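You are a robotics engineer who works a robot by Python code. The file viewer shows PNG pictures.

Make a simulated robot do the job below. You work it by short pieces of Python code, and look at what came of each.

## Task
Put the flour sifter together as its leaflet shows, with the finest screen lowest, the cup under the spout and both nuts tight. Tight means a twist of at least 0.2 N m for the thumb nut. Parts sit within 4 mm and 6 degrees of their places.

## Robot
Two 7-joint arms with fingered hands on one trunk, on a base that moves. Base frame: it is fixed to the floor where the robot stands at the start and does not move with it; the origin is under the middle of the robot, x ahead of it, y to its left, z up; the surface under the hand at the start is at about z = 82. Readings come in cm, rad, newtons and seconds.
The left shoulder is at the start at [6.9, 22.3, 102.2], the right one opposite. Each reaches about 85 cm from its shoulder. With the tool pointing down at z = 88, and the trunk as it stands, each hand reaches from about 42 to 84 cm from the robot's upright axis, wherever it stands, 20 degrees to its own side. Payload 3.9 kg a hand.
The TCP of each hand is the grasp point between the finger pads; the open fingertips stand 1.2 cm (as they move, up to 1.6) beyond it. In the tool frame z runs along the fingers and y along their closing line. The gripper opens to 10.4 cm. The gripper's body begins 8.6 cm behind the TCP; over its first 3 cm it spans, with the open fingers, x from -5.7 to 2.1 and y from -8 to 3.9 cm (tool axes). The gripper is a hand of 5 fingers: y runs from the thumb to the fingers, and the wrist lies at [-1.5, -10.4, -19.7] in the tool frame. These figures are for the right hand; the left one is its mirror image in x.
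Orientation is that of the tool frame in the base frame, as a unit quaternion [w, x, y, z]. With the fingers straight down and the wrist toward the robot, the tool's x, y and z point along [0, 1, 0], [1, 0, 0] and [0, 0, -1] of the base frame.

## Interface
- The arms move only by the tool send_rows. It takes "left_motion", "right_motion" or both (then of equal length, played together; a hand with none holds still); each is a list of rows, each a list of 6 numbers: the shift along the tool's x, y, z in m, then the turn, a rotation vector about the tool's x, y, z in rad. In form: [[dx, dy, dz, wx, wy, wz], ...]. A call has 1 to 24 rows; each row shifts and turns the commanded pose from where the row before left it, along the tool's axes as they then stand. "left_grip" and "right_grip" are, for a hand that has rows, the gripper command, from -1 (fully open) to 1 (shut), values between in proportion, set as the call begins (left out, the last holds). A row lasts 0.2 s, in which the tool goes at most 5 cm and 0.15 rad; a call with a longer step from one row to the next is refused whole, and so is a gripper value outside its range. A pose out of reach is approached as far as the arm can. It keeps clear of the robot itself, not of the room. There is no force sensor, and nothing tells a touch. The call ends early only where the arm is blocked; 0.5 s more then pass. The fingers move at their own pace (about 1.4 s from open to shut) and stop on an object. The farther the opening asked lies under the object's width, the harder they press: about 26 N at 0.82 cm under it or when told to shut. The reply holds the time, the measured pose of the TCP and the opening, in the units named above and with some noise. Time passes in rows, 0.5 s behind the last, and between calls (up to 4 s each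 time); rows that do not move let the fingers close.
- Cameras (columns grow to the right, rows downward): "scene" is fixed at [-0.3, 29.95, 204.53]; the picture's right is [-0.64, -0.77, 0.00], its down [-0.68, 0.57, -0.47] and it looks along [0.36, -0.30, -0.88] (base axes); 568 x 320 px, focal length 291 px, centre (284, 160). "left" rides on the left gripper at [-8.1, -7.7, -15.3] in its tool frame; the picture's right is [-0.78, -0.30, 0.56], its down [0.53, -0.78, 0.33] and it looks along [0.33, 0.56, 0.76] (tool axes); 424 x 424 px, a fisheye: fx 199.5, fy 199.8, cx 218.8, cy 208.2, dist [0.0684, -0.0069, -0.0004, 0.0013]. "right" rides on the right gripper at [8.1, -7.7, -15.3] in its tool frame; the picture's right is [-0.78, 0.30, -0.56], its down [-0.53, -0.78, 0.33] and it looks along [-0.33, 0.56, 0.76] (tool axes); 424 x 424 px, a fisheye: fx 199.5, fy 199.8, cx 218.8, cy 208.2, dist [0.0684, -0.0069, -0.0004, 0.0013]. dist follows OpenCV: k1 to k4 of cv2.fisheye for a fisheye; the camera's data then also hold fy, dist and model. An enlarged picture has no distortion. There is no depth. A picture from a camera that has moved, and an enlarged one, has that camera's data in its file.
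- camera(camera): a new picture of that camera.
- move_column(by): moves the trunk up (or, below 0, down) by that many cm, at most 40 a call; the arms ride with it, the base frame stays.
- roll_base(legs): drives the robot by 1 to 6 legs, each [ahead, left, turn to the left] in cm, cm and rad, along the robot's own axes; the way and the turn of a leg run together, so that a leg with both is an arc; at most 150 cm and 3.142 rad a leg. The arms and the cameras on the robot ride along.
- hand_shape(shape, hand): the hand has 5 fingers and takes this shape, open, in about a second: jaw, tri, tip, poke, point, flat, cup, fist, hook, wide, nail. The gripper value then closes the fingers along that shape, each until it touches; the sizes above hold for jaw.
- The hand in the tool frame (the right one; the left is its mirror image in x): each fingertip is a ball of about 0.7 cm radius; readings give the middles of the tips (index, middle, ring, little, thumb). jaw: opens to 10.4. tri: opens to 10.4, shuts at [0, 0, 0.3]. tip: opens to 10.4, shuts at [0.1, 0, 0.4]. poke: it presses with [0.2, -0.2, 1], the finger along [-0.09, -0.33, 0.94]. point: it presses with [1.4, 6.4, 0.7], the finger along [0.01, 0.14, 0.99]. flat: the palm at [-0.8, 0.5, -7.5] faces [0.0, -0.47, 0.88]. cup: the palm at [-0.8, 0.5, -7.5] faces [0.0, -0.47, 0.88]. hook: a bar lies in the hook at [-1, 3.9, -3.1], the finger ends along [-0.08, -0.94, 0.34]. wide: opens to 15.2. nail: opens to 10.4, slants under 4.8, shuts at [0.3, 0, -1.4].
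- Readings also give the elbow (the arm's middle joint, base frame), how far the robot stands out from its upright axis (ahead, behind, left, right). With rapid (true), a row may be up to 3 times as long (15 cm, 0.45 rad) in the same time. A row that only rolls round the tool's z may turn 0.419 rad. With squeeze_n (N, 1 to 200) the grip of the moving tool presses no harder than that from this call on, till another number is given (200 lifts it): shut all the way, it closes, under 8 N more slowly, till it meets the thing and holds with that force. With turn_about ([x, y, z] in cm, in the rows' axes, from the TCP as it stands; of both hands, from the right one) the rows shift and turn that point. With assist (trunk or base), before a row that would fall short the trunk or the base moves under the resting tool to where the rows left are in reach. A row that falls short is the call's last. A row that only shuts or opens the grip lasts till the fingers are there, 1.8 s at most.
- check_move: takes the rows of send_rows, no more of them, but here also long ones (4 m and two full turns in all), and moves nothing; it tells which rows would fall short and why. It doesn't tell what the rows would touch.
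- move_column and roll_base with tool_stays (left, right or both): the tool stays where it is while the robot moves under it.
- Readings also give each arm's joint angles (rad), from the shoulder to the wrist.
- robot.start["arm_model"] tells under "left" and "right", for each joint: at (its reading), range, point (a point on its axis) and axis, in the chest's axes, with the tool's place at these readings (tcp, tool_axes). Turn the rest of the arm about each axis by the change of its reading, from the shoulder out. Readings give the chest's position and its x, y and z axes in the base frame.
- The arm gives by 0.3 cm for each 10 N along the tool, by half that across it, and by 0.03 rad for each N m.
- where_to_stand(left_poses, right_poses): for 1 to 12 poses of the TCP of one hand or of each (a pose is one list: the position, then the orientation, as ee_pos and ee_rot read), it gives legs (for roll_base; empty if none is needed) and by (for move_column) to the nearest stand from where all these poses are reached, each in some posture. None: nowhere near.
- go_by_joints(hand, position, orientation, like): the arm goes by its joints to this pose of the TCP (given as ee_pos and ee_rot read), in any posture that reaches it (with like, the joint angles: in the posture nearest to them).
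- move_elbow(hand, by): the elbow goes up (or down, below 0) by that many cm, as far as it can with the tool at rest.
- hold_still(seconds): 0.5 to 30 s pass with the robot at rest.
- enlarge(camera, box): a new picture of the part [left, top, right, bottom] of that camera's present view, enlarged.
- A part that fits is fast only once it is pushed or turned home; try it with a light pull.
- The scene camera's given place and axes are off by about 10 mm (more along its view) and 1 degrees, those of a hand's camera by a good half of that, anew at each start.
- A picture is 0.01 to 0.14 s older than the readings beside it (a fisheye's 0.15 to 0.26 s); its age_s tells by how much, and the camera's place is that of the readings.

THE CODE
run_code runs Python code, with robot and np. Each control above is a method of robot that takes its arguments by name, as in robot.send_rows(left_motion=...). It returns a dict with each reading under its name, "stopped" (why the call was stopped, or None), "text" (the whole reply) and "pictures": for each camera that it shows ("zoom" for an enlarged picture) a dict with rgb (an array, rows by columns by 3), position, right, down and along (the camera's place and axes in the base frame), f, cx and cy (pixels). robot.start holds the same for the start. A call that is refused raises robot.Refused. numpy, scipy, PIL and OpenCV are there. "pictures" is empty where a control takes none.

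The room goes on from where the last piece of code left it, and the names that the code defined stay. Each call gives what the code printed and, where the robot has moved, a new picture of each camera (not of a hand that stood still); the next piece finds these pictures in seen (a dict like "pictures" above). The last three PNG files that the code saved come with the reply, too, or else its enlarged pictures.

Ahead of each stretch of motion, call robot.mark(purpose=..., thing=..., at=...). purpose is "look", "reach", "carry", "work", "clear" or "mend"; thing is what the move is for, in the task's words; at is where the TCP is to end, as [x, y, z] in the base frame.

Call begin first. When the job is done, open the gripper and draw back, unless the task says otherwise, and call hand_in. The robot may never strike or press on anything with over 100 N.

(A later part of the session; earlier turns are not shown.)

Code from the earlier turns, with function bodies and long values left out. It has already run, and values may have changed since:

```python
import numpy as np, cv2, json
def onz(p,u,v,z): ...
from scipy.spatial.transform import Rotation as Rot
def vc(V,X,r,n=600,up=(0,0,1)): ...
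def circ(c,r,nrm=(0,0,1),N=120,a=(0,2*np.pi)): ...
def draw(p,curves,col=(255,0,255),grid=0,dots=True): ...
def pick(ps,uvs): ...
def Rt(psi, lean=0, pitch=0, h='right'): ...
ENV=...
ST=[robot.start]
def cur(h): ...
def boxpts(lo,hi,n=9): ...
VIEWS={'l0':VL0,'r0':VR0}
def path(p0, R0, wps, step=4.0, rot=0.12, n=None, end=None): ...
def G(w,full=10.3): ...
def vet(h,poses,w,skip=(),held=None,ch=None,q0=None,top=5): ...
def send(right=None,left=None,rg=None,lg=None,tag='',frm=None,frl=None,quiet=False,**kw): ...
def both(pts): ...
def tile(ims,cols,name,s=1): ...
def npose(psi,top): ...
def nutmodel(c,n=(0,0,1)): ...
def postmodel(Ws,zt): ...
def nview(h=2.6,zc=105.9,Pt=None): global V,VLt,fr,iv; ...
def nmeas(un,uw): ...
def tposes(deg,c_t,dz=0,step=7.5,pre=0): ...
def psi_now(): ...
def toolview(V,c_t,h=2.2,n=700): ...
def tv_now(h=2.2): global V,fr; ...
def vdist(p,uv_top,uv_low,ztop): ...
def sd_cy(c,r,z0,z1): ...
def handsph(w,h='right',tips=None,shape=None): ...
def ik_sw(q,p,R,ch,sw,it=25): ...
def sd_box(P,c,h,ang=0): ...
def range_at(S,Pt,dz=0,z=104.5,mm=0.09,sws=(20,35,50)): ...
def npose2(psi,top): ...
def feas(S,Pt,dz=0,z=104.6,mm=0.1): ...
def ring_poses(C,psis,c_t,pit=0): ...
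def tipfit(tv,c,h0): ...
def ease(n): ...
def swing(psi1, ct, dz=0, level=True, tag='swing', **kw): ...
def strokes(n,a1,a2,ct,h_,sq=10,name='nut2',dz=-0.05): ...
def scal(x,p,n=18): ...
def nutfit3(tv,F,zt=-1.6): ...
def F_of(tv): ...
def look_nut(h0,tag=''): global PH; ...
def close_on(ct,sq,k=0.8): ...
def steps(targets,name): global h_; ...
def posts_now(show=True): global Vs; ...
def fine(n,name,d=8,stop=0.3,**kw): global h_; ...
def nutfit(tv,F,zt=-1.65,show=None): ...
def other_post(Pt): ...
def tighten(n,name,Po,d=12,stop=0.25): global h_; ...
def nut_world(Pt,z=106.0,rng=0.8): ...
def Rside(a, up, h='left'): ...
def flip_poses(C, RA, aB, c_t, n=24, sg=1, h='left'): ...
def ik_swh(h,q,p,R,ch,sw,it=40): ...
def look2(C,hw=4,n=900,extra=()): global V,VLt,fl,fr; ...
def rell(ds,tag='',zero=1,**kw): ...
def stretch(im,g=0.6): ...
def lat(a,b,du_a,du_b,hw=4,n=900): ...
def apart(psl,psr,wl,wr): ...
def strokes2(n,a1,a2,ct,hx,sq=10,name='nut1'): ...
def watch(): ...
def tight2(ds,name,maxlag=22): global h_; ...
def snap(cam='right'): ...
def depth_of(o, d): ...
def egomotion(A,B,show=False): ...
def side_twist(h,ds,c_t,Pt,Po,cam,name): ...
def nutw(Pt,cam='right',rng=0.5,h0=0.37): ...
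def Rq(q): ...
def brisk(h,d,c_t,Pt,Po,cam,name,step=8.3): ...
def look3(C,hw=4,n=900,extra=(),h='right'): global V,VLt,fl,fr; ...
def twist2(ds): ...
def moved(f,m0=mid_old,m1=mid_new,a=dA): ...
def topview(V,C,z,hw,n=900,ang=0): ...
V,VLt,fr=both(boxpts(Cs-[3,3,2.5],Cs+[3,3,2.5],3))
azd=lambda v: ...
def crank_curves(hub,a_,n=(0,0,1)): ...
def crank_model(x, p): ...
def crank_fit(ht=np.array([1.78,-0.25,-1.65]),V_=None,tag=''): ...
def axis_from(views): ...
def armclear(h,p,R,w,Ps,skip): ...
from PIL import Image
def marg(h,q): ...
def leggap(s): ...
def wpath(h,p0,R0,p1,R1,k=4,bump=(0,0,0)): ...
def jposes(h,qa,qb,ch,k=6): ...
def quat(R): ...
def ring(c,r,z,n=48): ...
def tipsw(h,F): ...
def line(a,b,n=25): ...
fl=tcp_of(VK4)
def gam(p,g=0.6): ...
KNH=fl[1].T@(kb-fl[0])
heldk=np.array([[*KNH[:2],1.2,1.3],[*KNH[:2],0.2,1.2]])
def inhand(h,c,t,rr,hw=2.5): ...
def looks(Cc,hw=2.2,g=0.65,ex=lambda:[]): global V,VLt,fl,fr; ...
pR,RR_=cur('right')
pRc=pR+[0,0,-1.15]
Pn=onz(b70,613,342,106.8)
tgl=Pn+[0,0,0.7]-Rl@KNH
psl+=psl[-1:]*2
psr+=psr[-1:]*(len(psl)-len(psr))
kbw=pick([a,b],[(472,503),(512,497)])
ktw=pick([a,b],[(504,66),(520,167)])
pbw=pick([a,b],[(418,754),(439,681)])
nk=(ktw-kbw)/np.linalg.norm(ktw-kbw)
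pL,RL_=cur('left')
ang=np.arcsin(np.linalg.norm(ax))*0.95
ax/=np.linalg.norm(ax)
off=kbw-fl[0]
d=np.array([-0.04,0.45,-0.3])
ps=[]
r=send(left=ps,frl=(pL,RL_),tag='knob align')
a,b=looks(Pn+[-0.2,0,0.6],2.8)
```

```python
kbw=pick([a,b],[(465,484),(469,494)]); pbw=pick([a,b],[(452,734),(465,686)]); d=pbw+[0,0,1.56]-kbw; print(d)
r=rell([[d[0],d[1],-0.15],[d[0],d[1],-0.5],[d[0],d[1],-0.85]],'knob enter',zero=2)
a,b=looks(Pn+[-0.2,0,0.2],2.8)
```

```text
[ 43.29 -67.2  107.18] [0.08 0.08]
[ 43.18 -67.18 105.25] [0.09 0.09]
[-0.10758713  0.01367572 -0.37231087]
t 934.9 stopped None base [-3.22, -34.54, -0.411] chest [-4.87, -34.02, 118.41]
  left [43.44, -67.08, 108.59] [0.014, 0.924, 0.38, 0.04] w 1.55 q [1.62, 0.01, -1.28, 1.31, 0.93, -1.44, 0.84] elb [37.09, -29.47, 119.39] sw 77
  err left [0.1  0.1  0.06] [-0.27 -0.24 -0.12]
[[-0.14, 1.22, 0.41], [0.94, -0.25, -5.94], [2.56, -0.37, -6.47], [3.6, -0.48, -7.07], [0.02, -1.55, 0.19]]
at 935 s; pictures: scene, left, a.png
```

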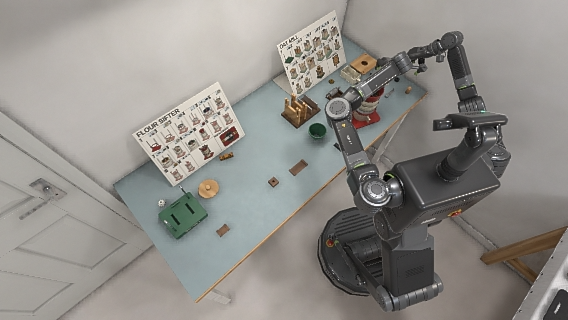

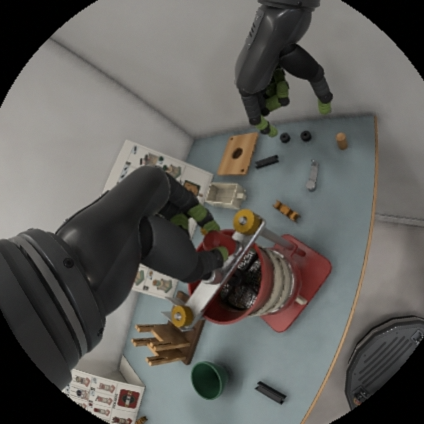

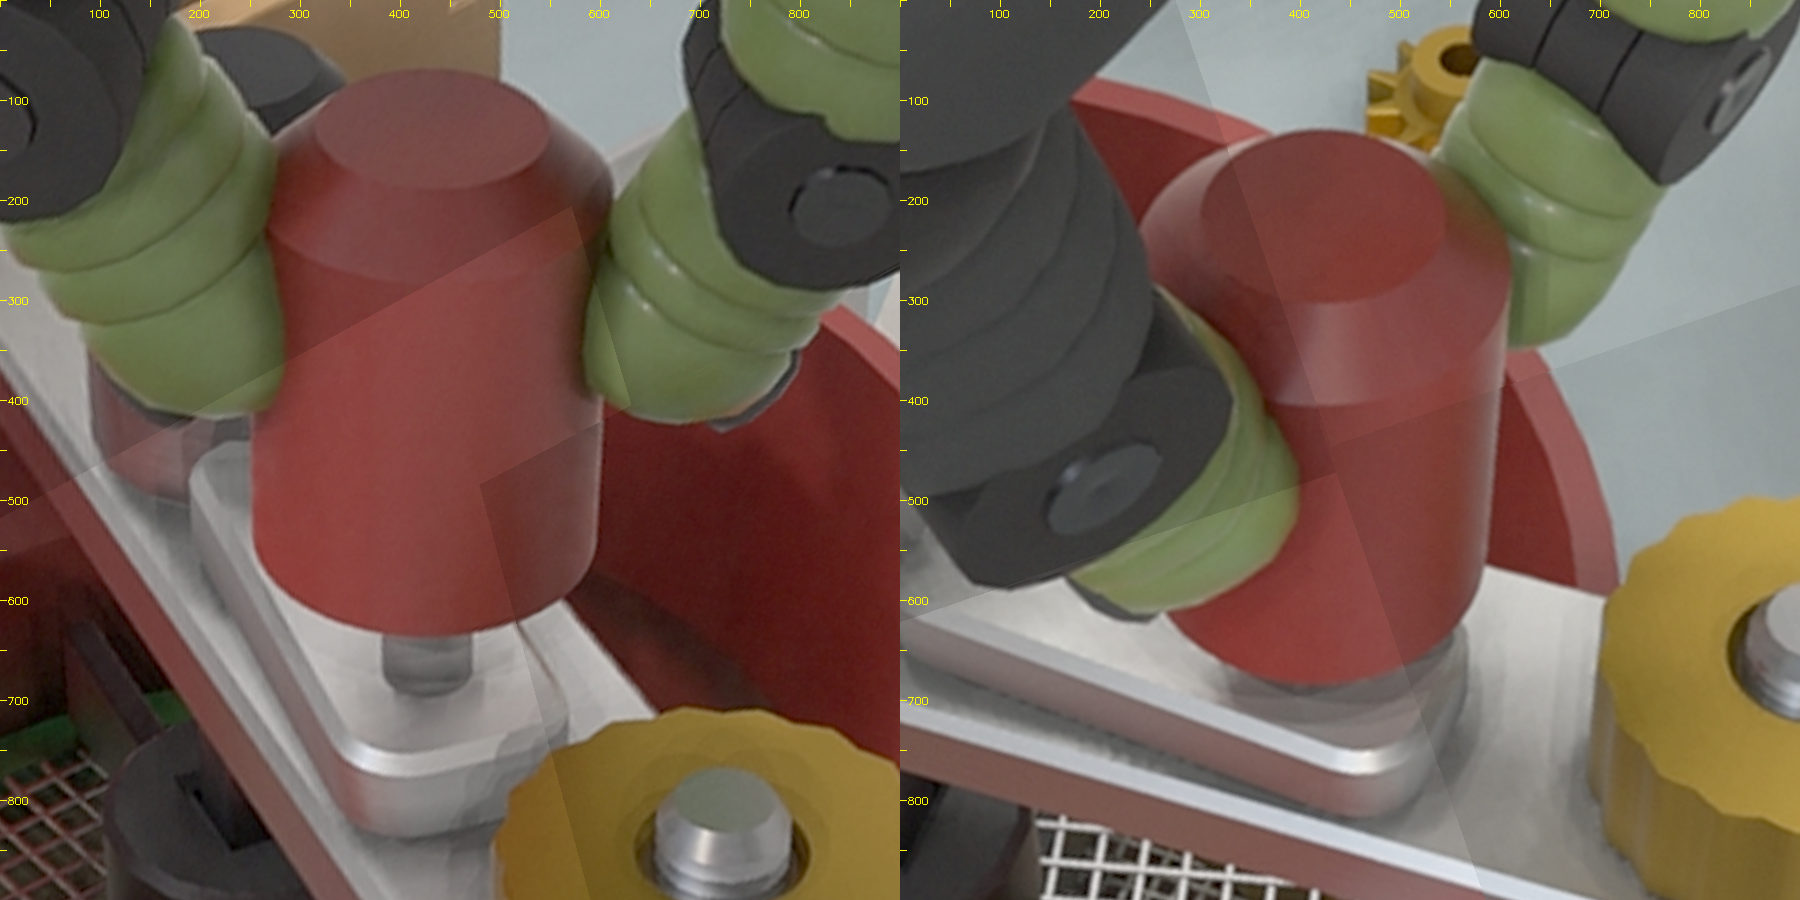

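```python
robot.mark(purpose='work',thing='knob',at=(cur('left')[0]+[0,0,-1.0]).tolist())
zc=cur('left')[0][2]
r=rell([[0,0,-0.3],[0,0,-0.65],[0,0,-1.0],[0,0,-1.3],[0,0,-1.55]],'knob push',zero=2,lg=1.0,squeeze_n=18)
a,b=looks(Pn+[-0.2,0,-0.1],2.8); print(fl[0],zc-1.55)
```

```text
t 936.4 stopped None base [-3.22, -34.53, -0.411] chest [-4.84, -33.93, 118.39]
  left [43.36, -67.13, 107.53] [0.016, 0.924, 0.38, 0.042] w 1.29 q [1.6, 0.02, -1.28, 1.32, 0.91, -1.43, 0.85] elb [37.27, -29.08, 118.81] sw 76
  err left [-0.08 -0.05  0.49] [-0.12 -0.3  -0.01]
[[-0.06, 1.1, 0.43], [0.97, -0.21, -5.78], [2.6, -0.43, -6.51], [3.6, -0.48, -7.07], [0.02, -1.55, 0.19]]
[ 43.40709734 -67.20882038 107.5216901 ] 107.04
at 936 s; pictures: scene, left, a.png
```

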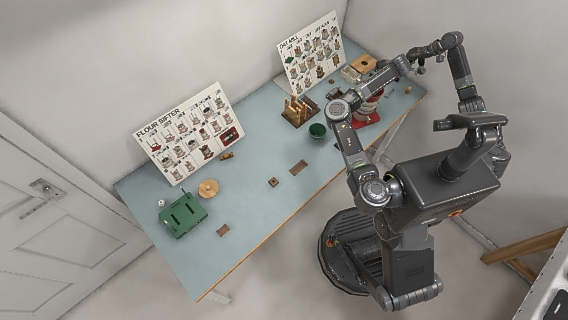

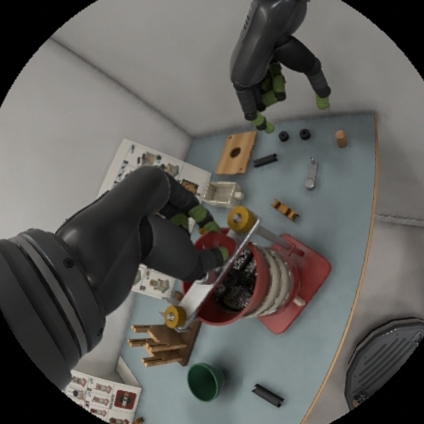

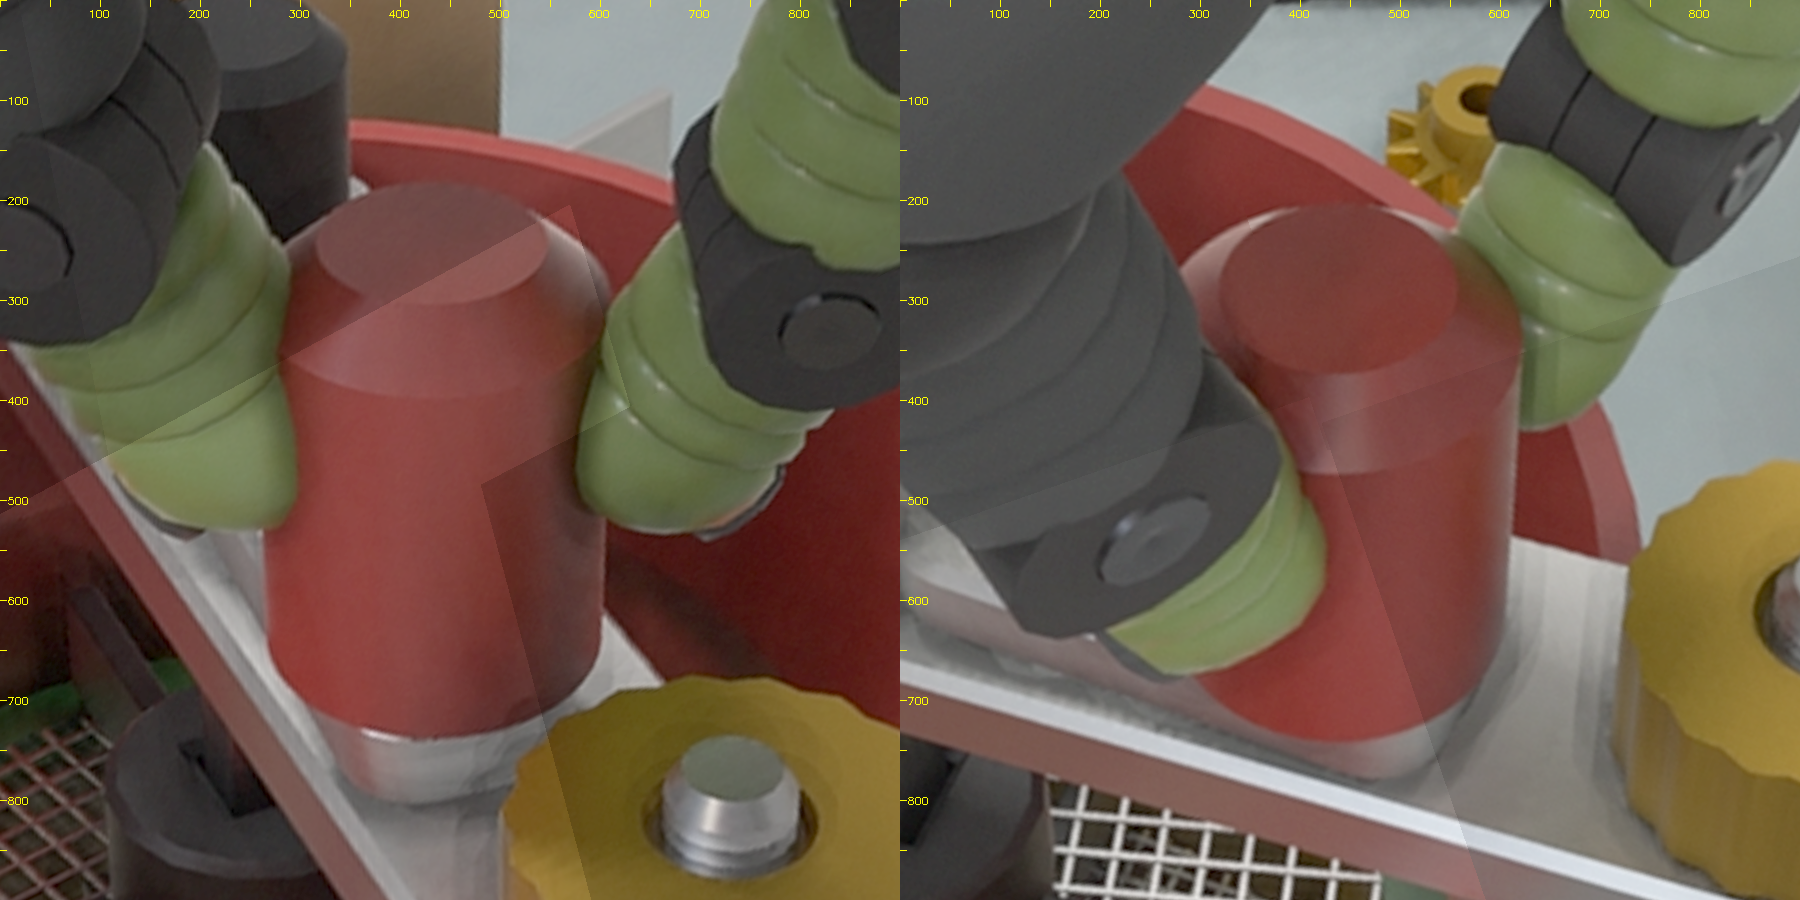

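```python
r=rell([[0,0,-0.25],[0,0,-0.45]],'knob push 2',zero=2)
a,b=looks(Pn+[-0.2,0,-0.1],2.8); print(fl[0],zc-2.0)
```

```text
t 937.3 stopped None base [-3.22, -34.53, -0.411] chest [-4.85, -33.9, 118.39]
  left [43.41, -67.02, 107.2] [0.017, 0.924, 0.38, 0.042] w 1.29 q [1.59, 0.02, -1.29, 1.32, 0.91, -1.43, 0.85] elb [37.14, -29.32, 118.35] sw 76
  err left [0.05 0.11 0.12] [-0.11 -0.04 -0.  ]
[[-0.06, 1.1, 0.43], [0.97, -0.21, -5.78], [2.6, -0.43, -6.51], [3.6, -0.48, -7.07], [0.02, -1.55, 0.19]]
[ 43.36825043 -67.07257285 107.21325056] 106.59
at 937 s; pictures: scene, left, a.png
```

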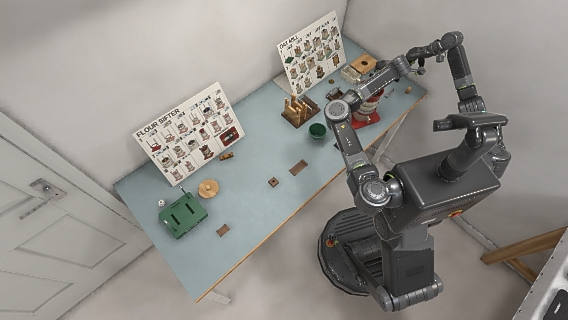

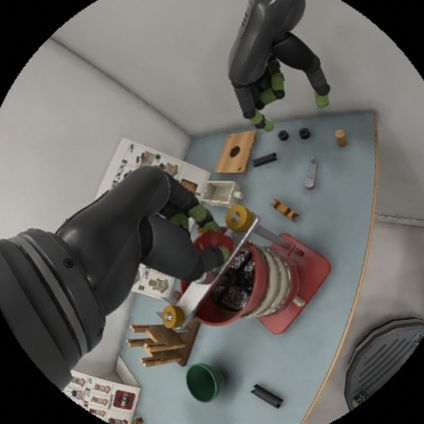

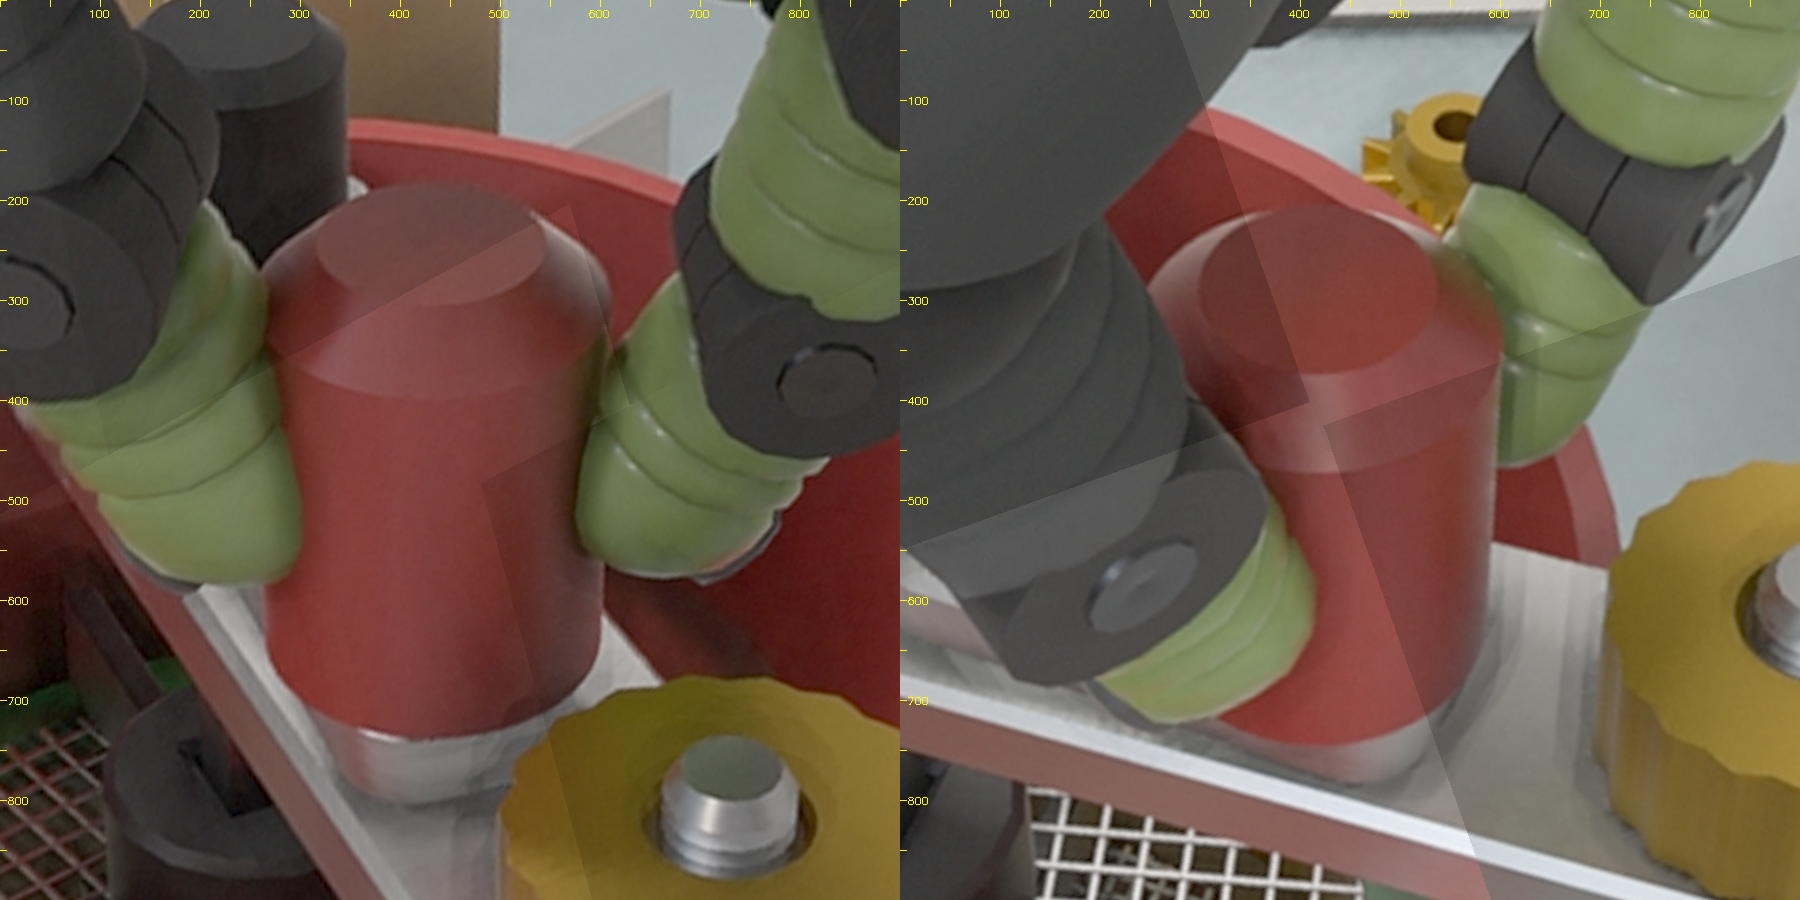

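```python
pL,RL_=cur('left'); pLc=pL+[0,0,-0.6]; fin=np.array([33,-38,112.]); Rf=Rt(-50)
robot.mark(purpose='clear',thing='knob',at=fin.tolist())
ps=[(pLc+[0,0,z_],RL_) for z_ in (0.25,0.45,0.55,0.6,0.9,1.8,3.2,4.6)]
ps2=path(ps[-1][0],RL_,[(pLc+[-0.8,2,7],RL_),(pLc+[-5,14,7.5],Rt(-48)),(fin,Rf)],step=3.8); ps2+=ps2[-1:]
ENV['knob']=sd_cy((43.3,-67.1),1.1,105.3,108.3)
vet('left',ps,3.8,skip=('knob',),top=4); vet('left',ps2,10.4,top=4)
r=send(left=ps,frl=(pLc,RL_),lg=G(3.8),tag='off knob')
pR,RR_=cur('right'); psr=path(pR,RR_,[(pR+[-7,-1,3],RR_)],n=len(ps2))
vet('right',psr,10.4,top=3)
```

```text
rows 8 margin 0.39 (row 7 j2) dq 0.02 q [1.66, -0.01, -1.25, 1.26, 0.95, -1.46, 0.81] sw 76 elb [37.0, -30.0, 121.0] [(0.8, 'nutR', 'index', 0), (1.3, 'crank', 'thumb', 0), (1.6, 'bar', 'thumb', 0), (1.9, 'postR', 'index', 0)]
  rows 12 margin 0.16 (row 10 j4) dq 0.14 q [1.53, 0.76, -0.91, 2.36, 1.38, -1.74, 1.02] sw 69 elb [39.0, -5.0, 118.0] [(4.9, 'knob', 'index', 2), (5.4, 'cap', 'index', 3), (5.9, 'shaft', 'index', 3), (6.4, 'nutR', 'index', 0)]
t 939.3 stopped None base [-3.22, -34.54, -0.411] chest [-4.94, -34.03, 118.28]
  left [43.32, -66.93, 111.27] [0.014, 0.924, 0.38, 0.041] w 3.9 q [1.66, -0.0, -1.24, 1.28, 0.95, -1.48, 0.81] elb [36.77, -29.68, 120.67] sw 76
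  err left [-0.09  0.09  0.07] [0.27 0.24 0.01]
  rows 12 margin 0.27 (row 11 j6) dq 0.03 q [1.13, 0.73, -0.36, 1.37, 1.29, -1.74, -0.5] sw 38 elb [2.0, -84.0, 108.0] [(7.7, 'wallR', 'wrist', 10), (9.7, 'bar', 'index', 1), (10.3, 'nutR', 'index', 2)]
at 939 s; pictures: scene, left
```

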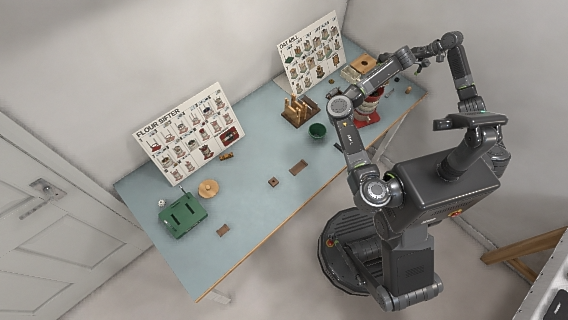

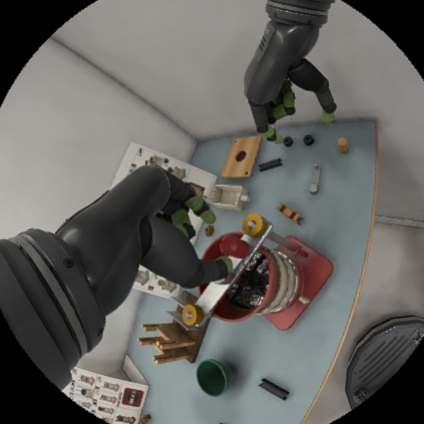

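```python
a,b=looks(np.array([44.4,-64,105.6]),8,g=0.8); VIEWS['r71']=V; VIEWS['l71']=VLt
```

```text
at 939 s; pictures: a.png
```

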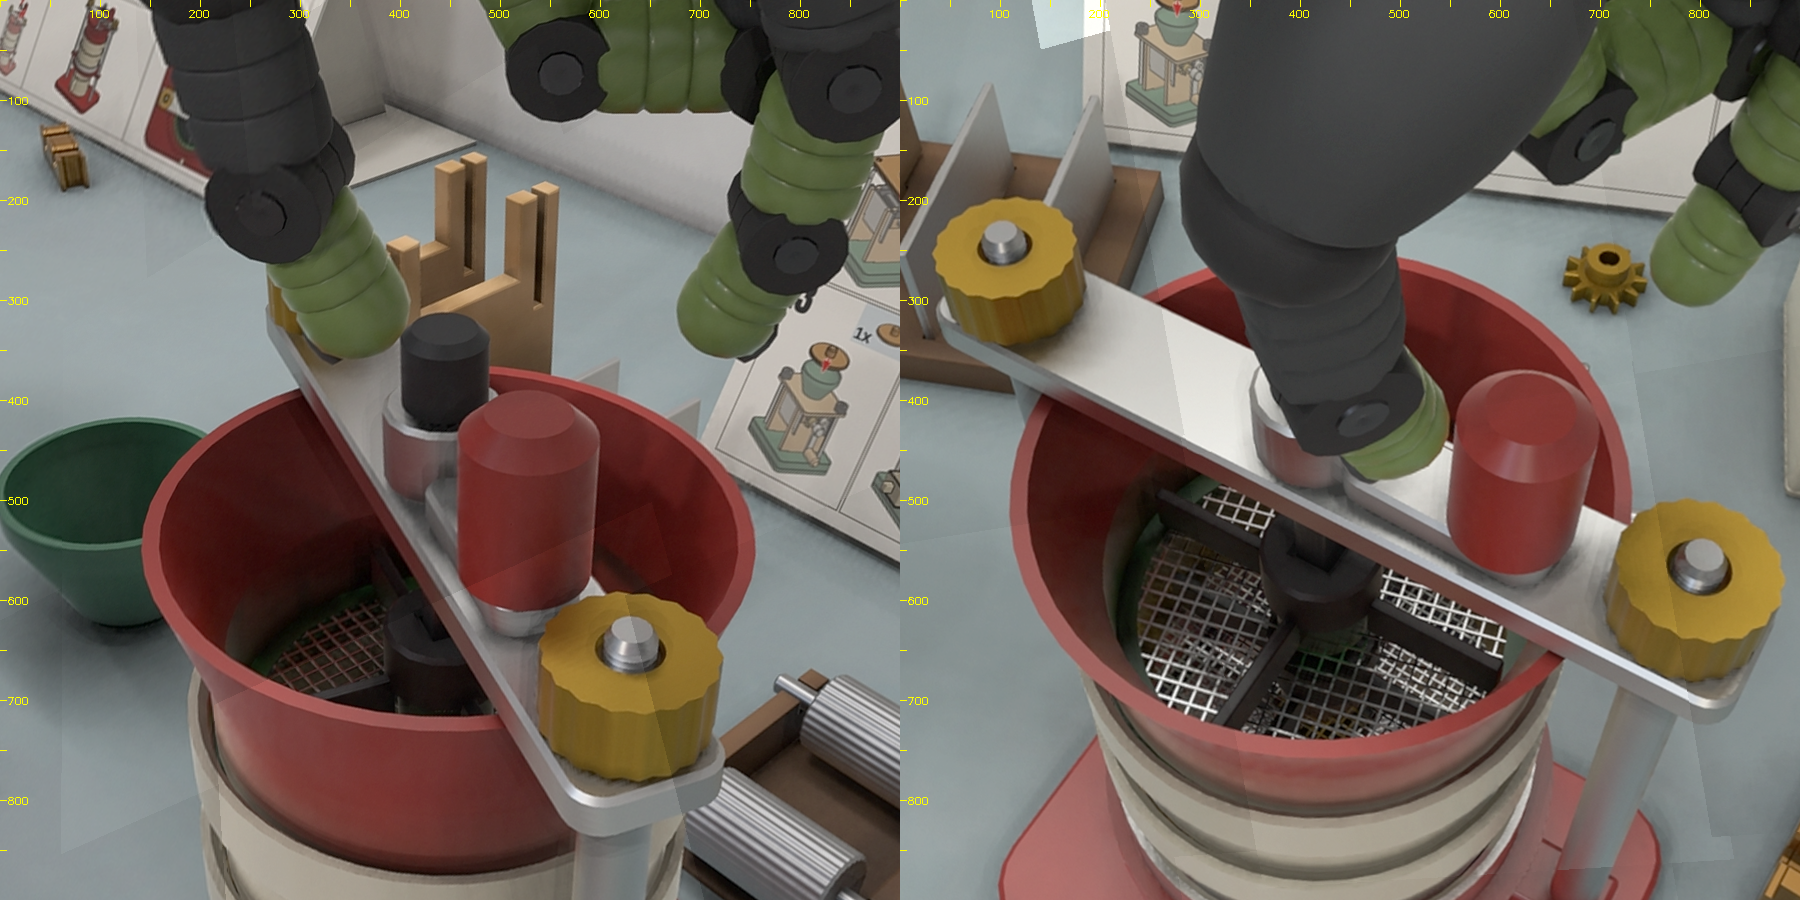

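```python
fin=np.array([34,-38,108.]); robot.mark(purpose='clear',thing='flour sifter',at=fin.tolist())
pL,RL_=cur('left'); pR,RR_=cur('right')
ps2=path(pL,RL_,[(pL+[-0.8,2,2.2],RL_),(pL+[-4.5,14,2.2],Rt(-48)),(fin,Rf)],step=3.8); ps2+=ps2[-1:]*2
psr=path(pR,RR_,[(pR+[-8,0,1],RR_)],n=len(ps2)-2)
vet('left',ps2,10.4,top=4); vet('right',psr,10.4,top=3)
r=send(right=psr,left=ps2,frm=(pR,RR_),frl=(pL,RL_),rg=-1,lg=-1,tag='withdraw')
```

```text
rows 13 margin 0.12 (row 10 j4) dq 0.14 q [1.42, 0.82, -0.96, 2.39, 1.27, -1.66, 0.98] sw 70 elb [38.0, -3.0, 115.0] [(4.5, 'knob', 'index', 2), (4.9, 'cap', 'index', 3), (5.4, 'shaft', 'index', 3), (6.1, 'crank', 'index', 2)]
  rows 11 margin 0.30 (row 10 j6) dq 0.04 q [1.04, 0.75, -0.34, 1.46, 1.3, -1.71, -0.47] sw 39 elb [1.0, -85.0, 107.0] [(8.4, 'wallR', 'wrist', 0), (9.2, 'bar', 'index', 4), (9.9, 'nutR', 'index', 3)]
t 942.3 stopped None base [-3.22, -34.54, -0.411] chest [-4.86, -33.81, 118.28]
  right [33.12, -85.05, 105.01] [-0.007, 0.538, 0.843, -0.002] w 10.0 q [1.05, 0.77, -0.36, 1.46, 1.32, -1.69, -0.47] elb [0.67, -84.44, 106.97] sw 41
  left [33.96, -38.23, 107.9] [0.0, 0.939, 0.345, -0.001] w 9.31 q [1.44, 0.82, -0.98, 2.39, 1.27, -1.65, 1.0] elb [38.26, -3.45, 115.63] sw 71
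  err right [ 0.16 -0.12 -0.03] [-0. -0. -0.]
  err left [-0.04 -0.23 -0.1 ] [-0.04  0.11  0.35]
at 942 s; pictures: scene, right, left
```

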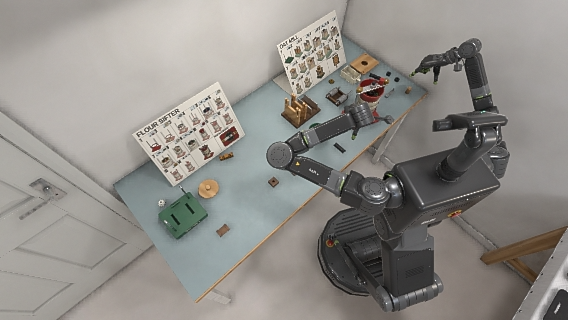

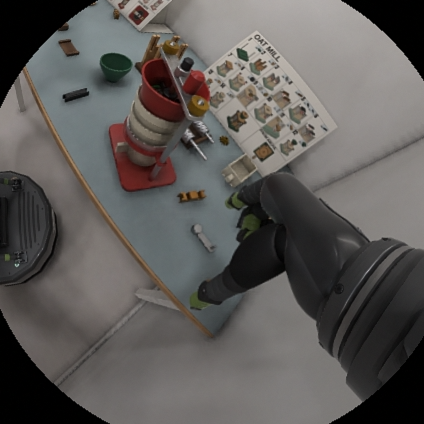

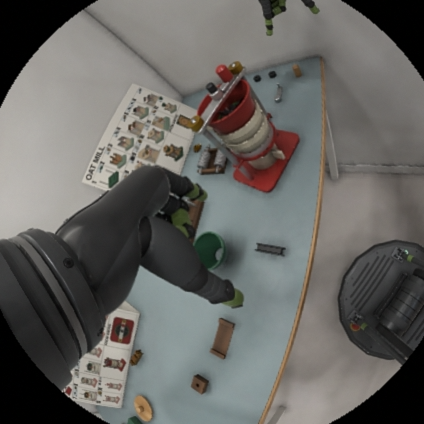

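```python
Cc=np.array([44.6,-63.2,95.5])
V,VLt,fr=both(boxpts(Cc-[10,11,14],Cc+[10,11,14],6)); VIEWS['r72']=V; VIEWS['l72']=VLt
a=vc(V,Cc+[0,0,1.5],16,950); b=vc(VLt,Cc+[0,0,1.5],16,950); tile([gam(a,0.8),gam(b,0.8)],2,'a.png')
Cu=np.array([43.5,-63,85]); a2=vc(V,Cu,8,900); b2=vc(VLt,Cu,8,900); tile([draw(gam(a2,0.7),[],grid=50),draw(gam(b2,0.7),[],grid=50)],2,'b.png')
r=robot.enlarge(camera='scene',box=[194,118,248,168]); z=r['pictures']['zoom']['rgb']; Image.fromarray(z).resize((1400,int(1400*z.shape[0]/z.shape[1])),Image.LANCZOS).save('z.png')
```

```text
at 947 s; pictures: a.png, b.png, z.png
```

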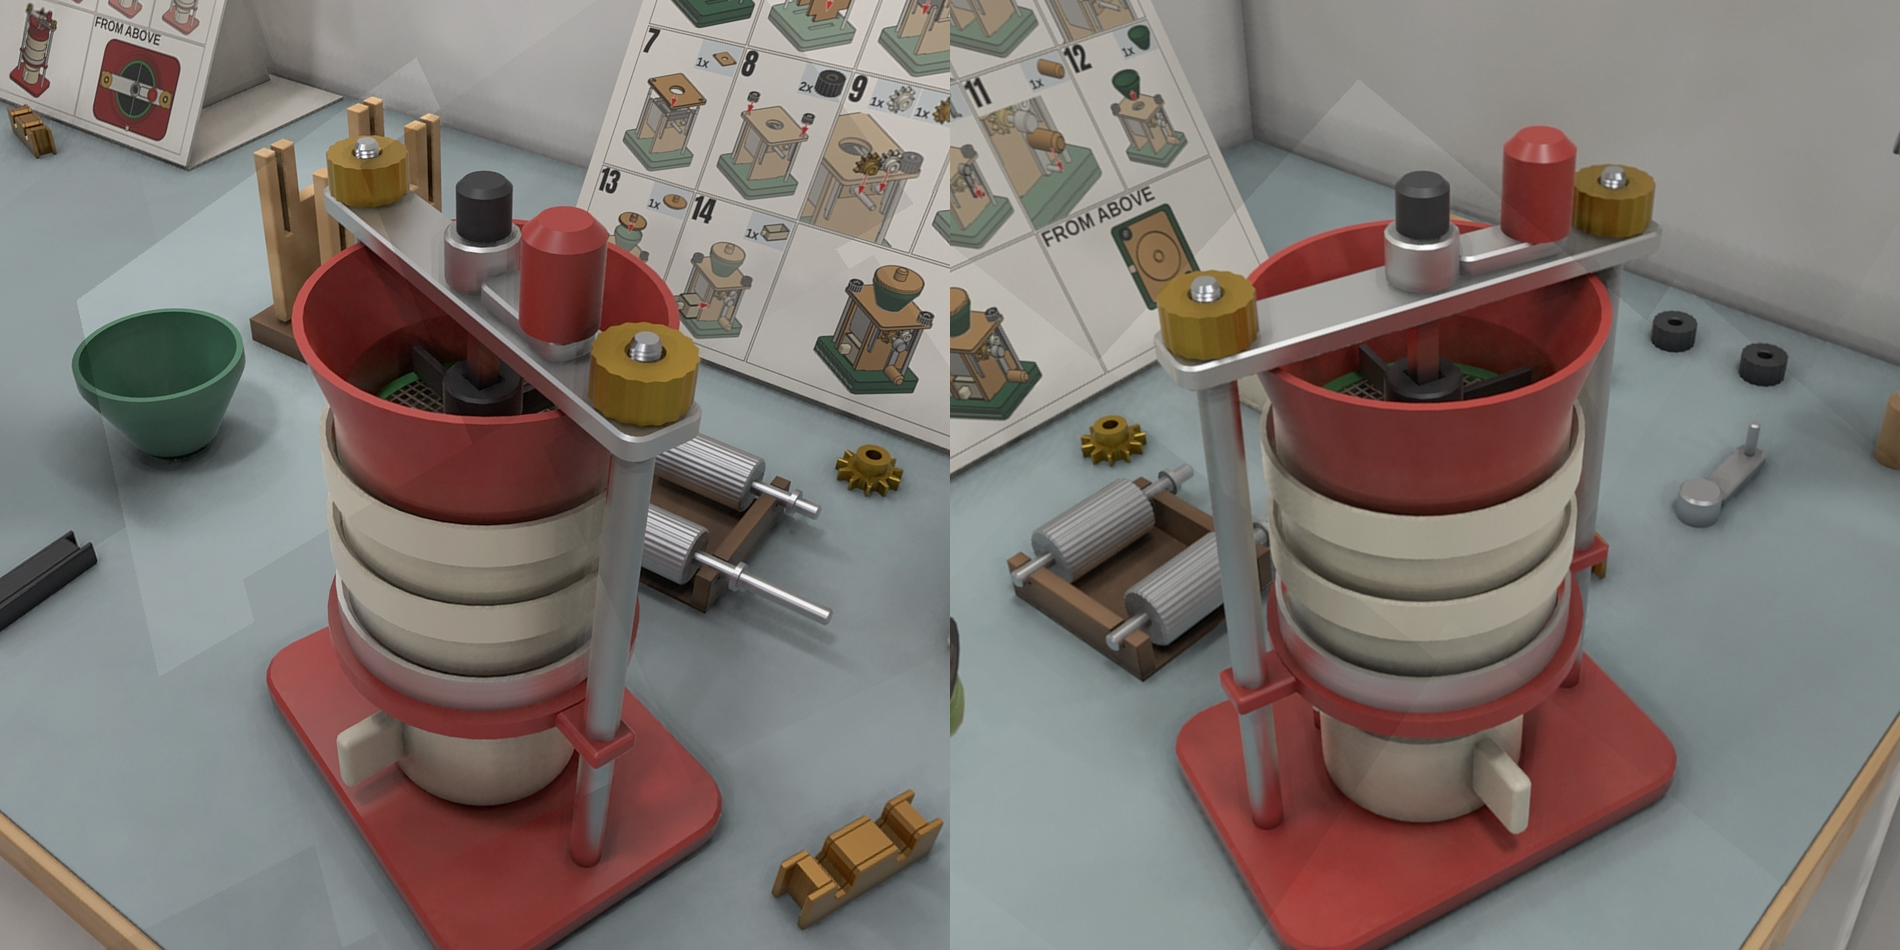

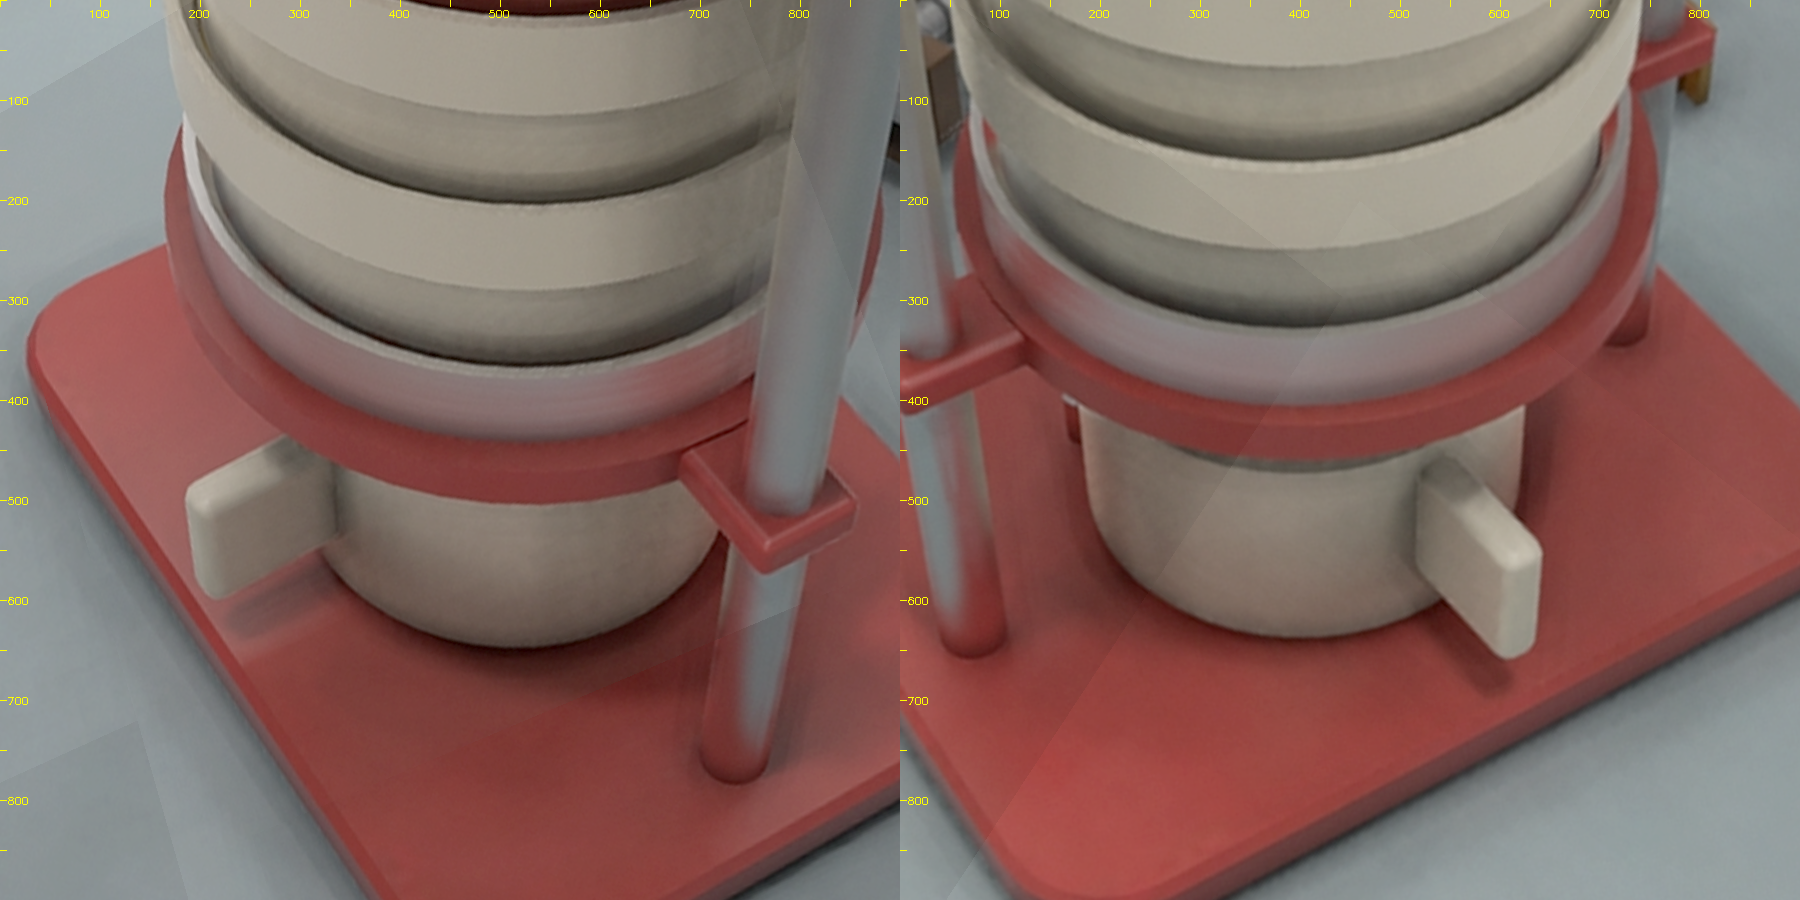

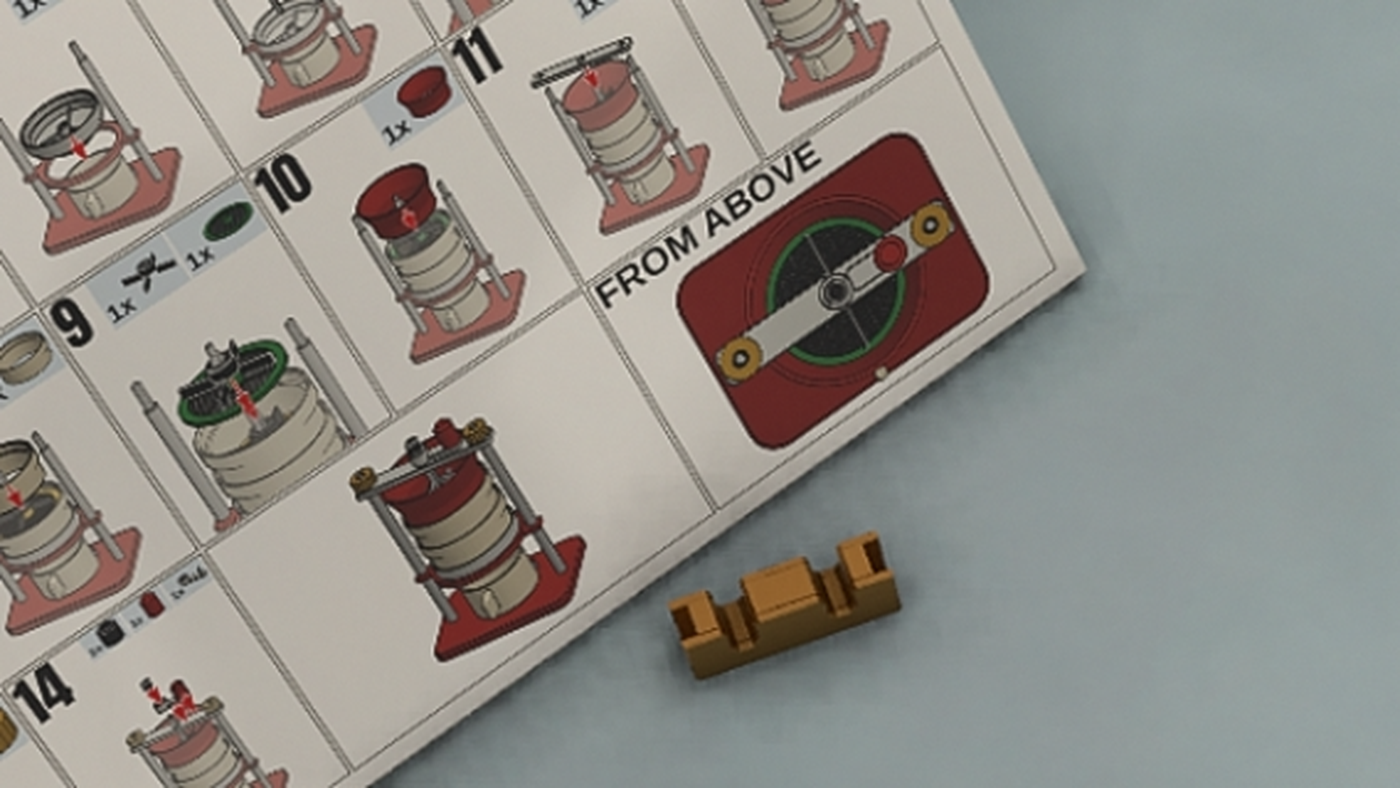

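```python
pRb=pick([a2,b2],[(734,759),(724,328)]); zb=pRb[2]
pLb=onz(b2,71,634,zb); pRb2=onz(b2,724,328,zb); print(pLb,pRb2,np.linalg.norm(pLb-pRb2))
tL=pick([a,b],[(367,143),(256,283)]); tR=pick([a,b],[(647,341),(663,172)]); kt_=pick([a,b],[(564,219),(590,134)]); ct_=pick([a,b],[(484,181),(472,180)])
mid=(tL+tR)/2; print('mid',mid,'bar az',azd(tR-tL),'crank az',azd(kt_-ct_),'cap-mid',ct_-mid)
hT=pick([a2,b2],[(201,493),(623,553)]); hB=pick([a2,b2],[(212,590),(617,648)])
# cup bottom edge points
pa=[onz(a2,u,v,zb+0.05) for u,v in [(330,548),(375,597),(440,634),(520,649),(600,635),(670,595),(715,542)]]
pb=[onz(b2,u,v,zb+0.05) for u,v in [(192,520),(215,562),(270,605),(340,631),(410,638),(480,627),(530,605)]]
def cfit(P):
    P=np.array(P)[:,:2]; A=np.c_[2*P,np.ones(len(P))]; s=np.linalg.lstsq(A,(P**2).sum(1),rcond=None)[0]; return s[:2],np.sqrt(s[2]+s[:2]@s[:2])
print(cfit(pa),cfit(pb),cfit(pa+pb))
cc,rr=cfit(pa+pb); mb=(pLb+pRb2)/2
print('cup-mid',cc-mb[:2],cc-mid[:2],'handle az',azd(np.r_[hT[:2]-cc,0]),'normal',azd(tR-tL)-90)
tile([draw(gam(p_,0.7),[circ(np.r_[cc,zb+0.05],rr,N=80),circ(np.r_[mb[:2],zb+0.05],rr,N=40),np.array([pLb,pRb2])],col=(0,255,0),grid=50) for p_ in (a2,b2)],2,'b.png')
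```

```text
[ 42.62 -70.1   83.12] [0.08 0.08]
[ 46.88197919 -56.63653748  83.11767886] [ 42.53335397 -70.0720035   83.11767886] 14.1216956688575
[ 46.94 -56.8  106.13] [0.02 0.02]
[ 42.73 -70.09 106.14] [0.02 0.02]
[ 43.41 -67.01 108.15] [0.01 0.01]
[ 44.83 -63.33 107.54] [0.01 0.01]
mid [ 44.8359995  -63.44854278 106.13282568] bar az -107.57411296903682 crank az -111.05410660254665 cap-mid [-0.00355943  0.11951992  1.40375841]
[ 38.74 -61.64  87.27] [0.08 0.08]
[ 38.71 -61.69  84.62] [0.02 0.02]
(array([ 44.98596808, -63.41333809]), np.float64(3.8398396996905535)) (array([ 44.99880692, -63.39153819]), np.float64(4.061966710617436)) (array([ 45.02766865, -63.27766206]), np.float64(3.958667180894316))
cup-mid [0.32000207 0.07660844] [0.19166915 0.17088072] handle az 165.39122691798912 normal -197.57411296903683
at 947 s; pictures: b.png
```

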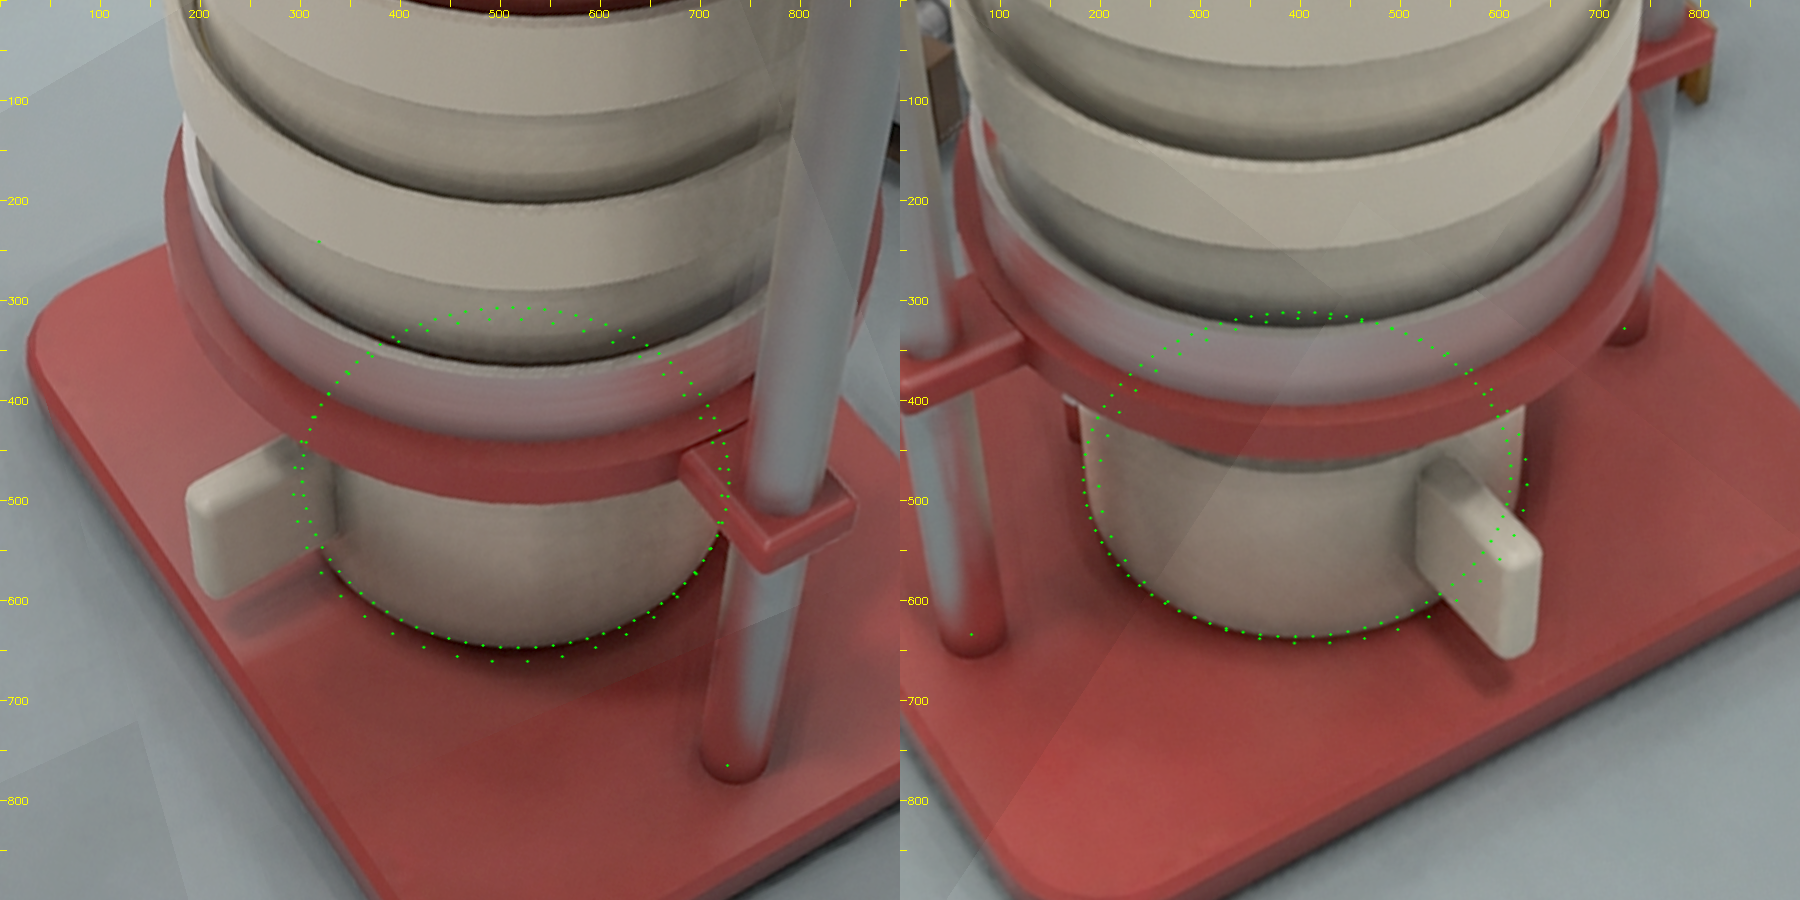

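```python
s0=robot.start['pictures']['scene']['rgb']; r=robot.camera(camera='scene'); s1=r['pictures']['scene']['rgb']
im=np.vstack([s0[20:310,100:450],s1[20:310,100:450]]); Image.fromarray(np.hstack([s0[20:310,100:450],s1[20:310,100:450]])).resize((1890,783),Image.LANCZOS).save('s.png')
print(ST[0]['left_width'],ST[0]['right_width'],cur('left')[0],cur('right')[0])
```

```text
9.31 10.0 [ 33.96 -38.23 107.9 ] [ 33.12 -85.05 105.01]
at 949 s; pictures: s.png
```

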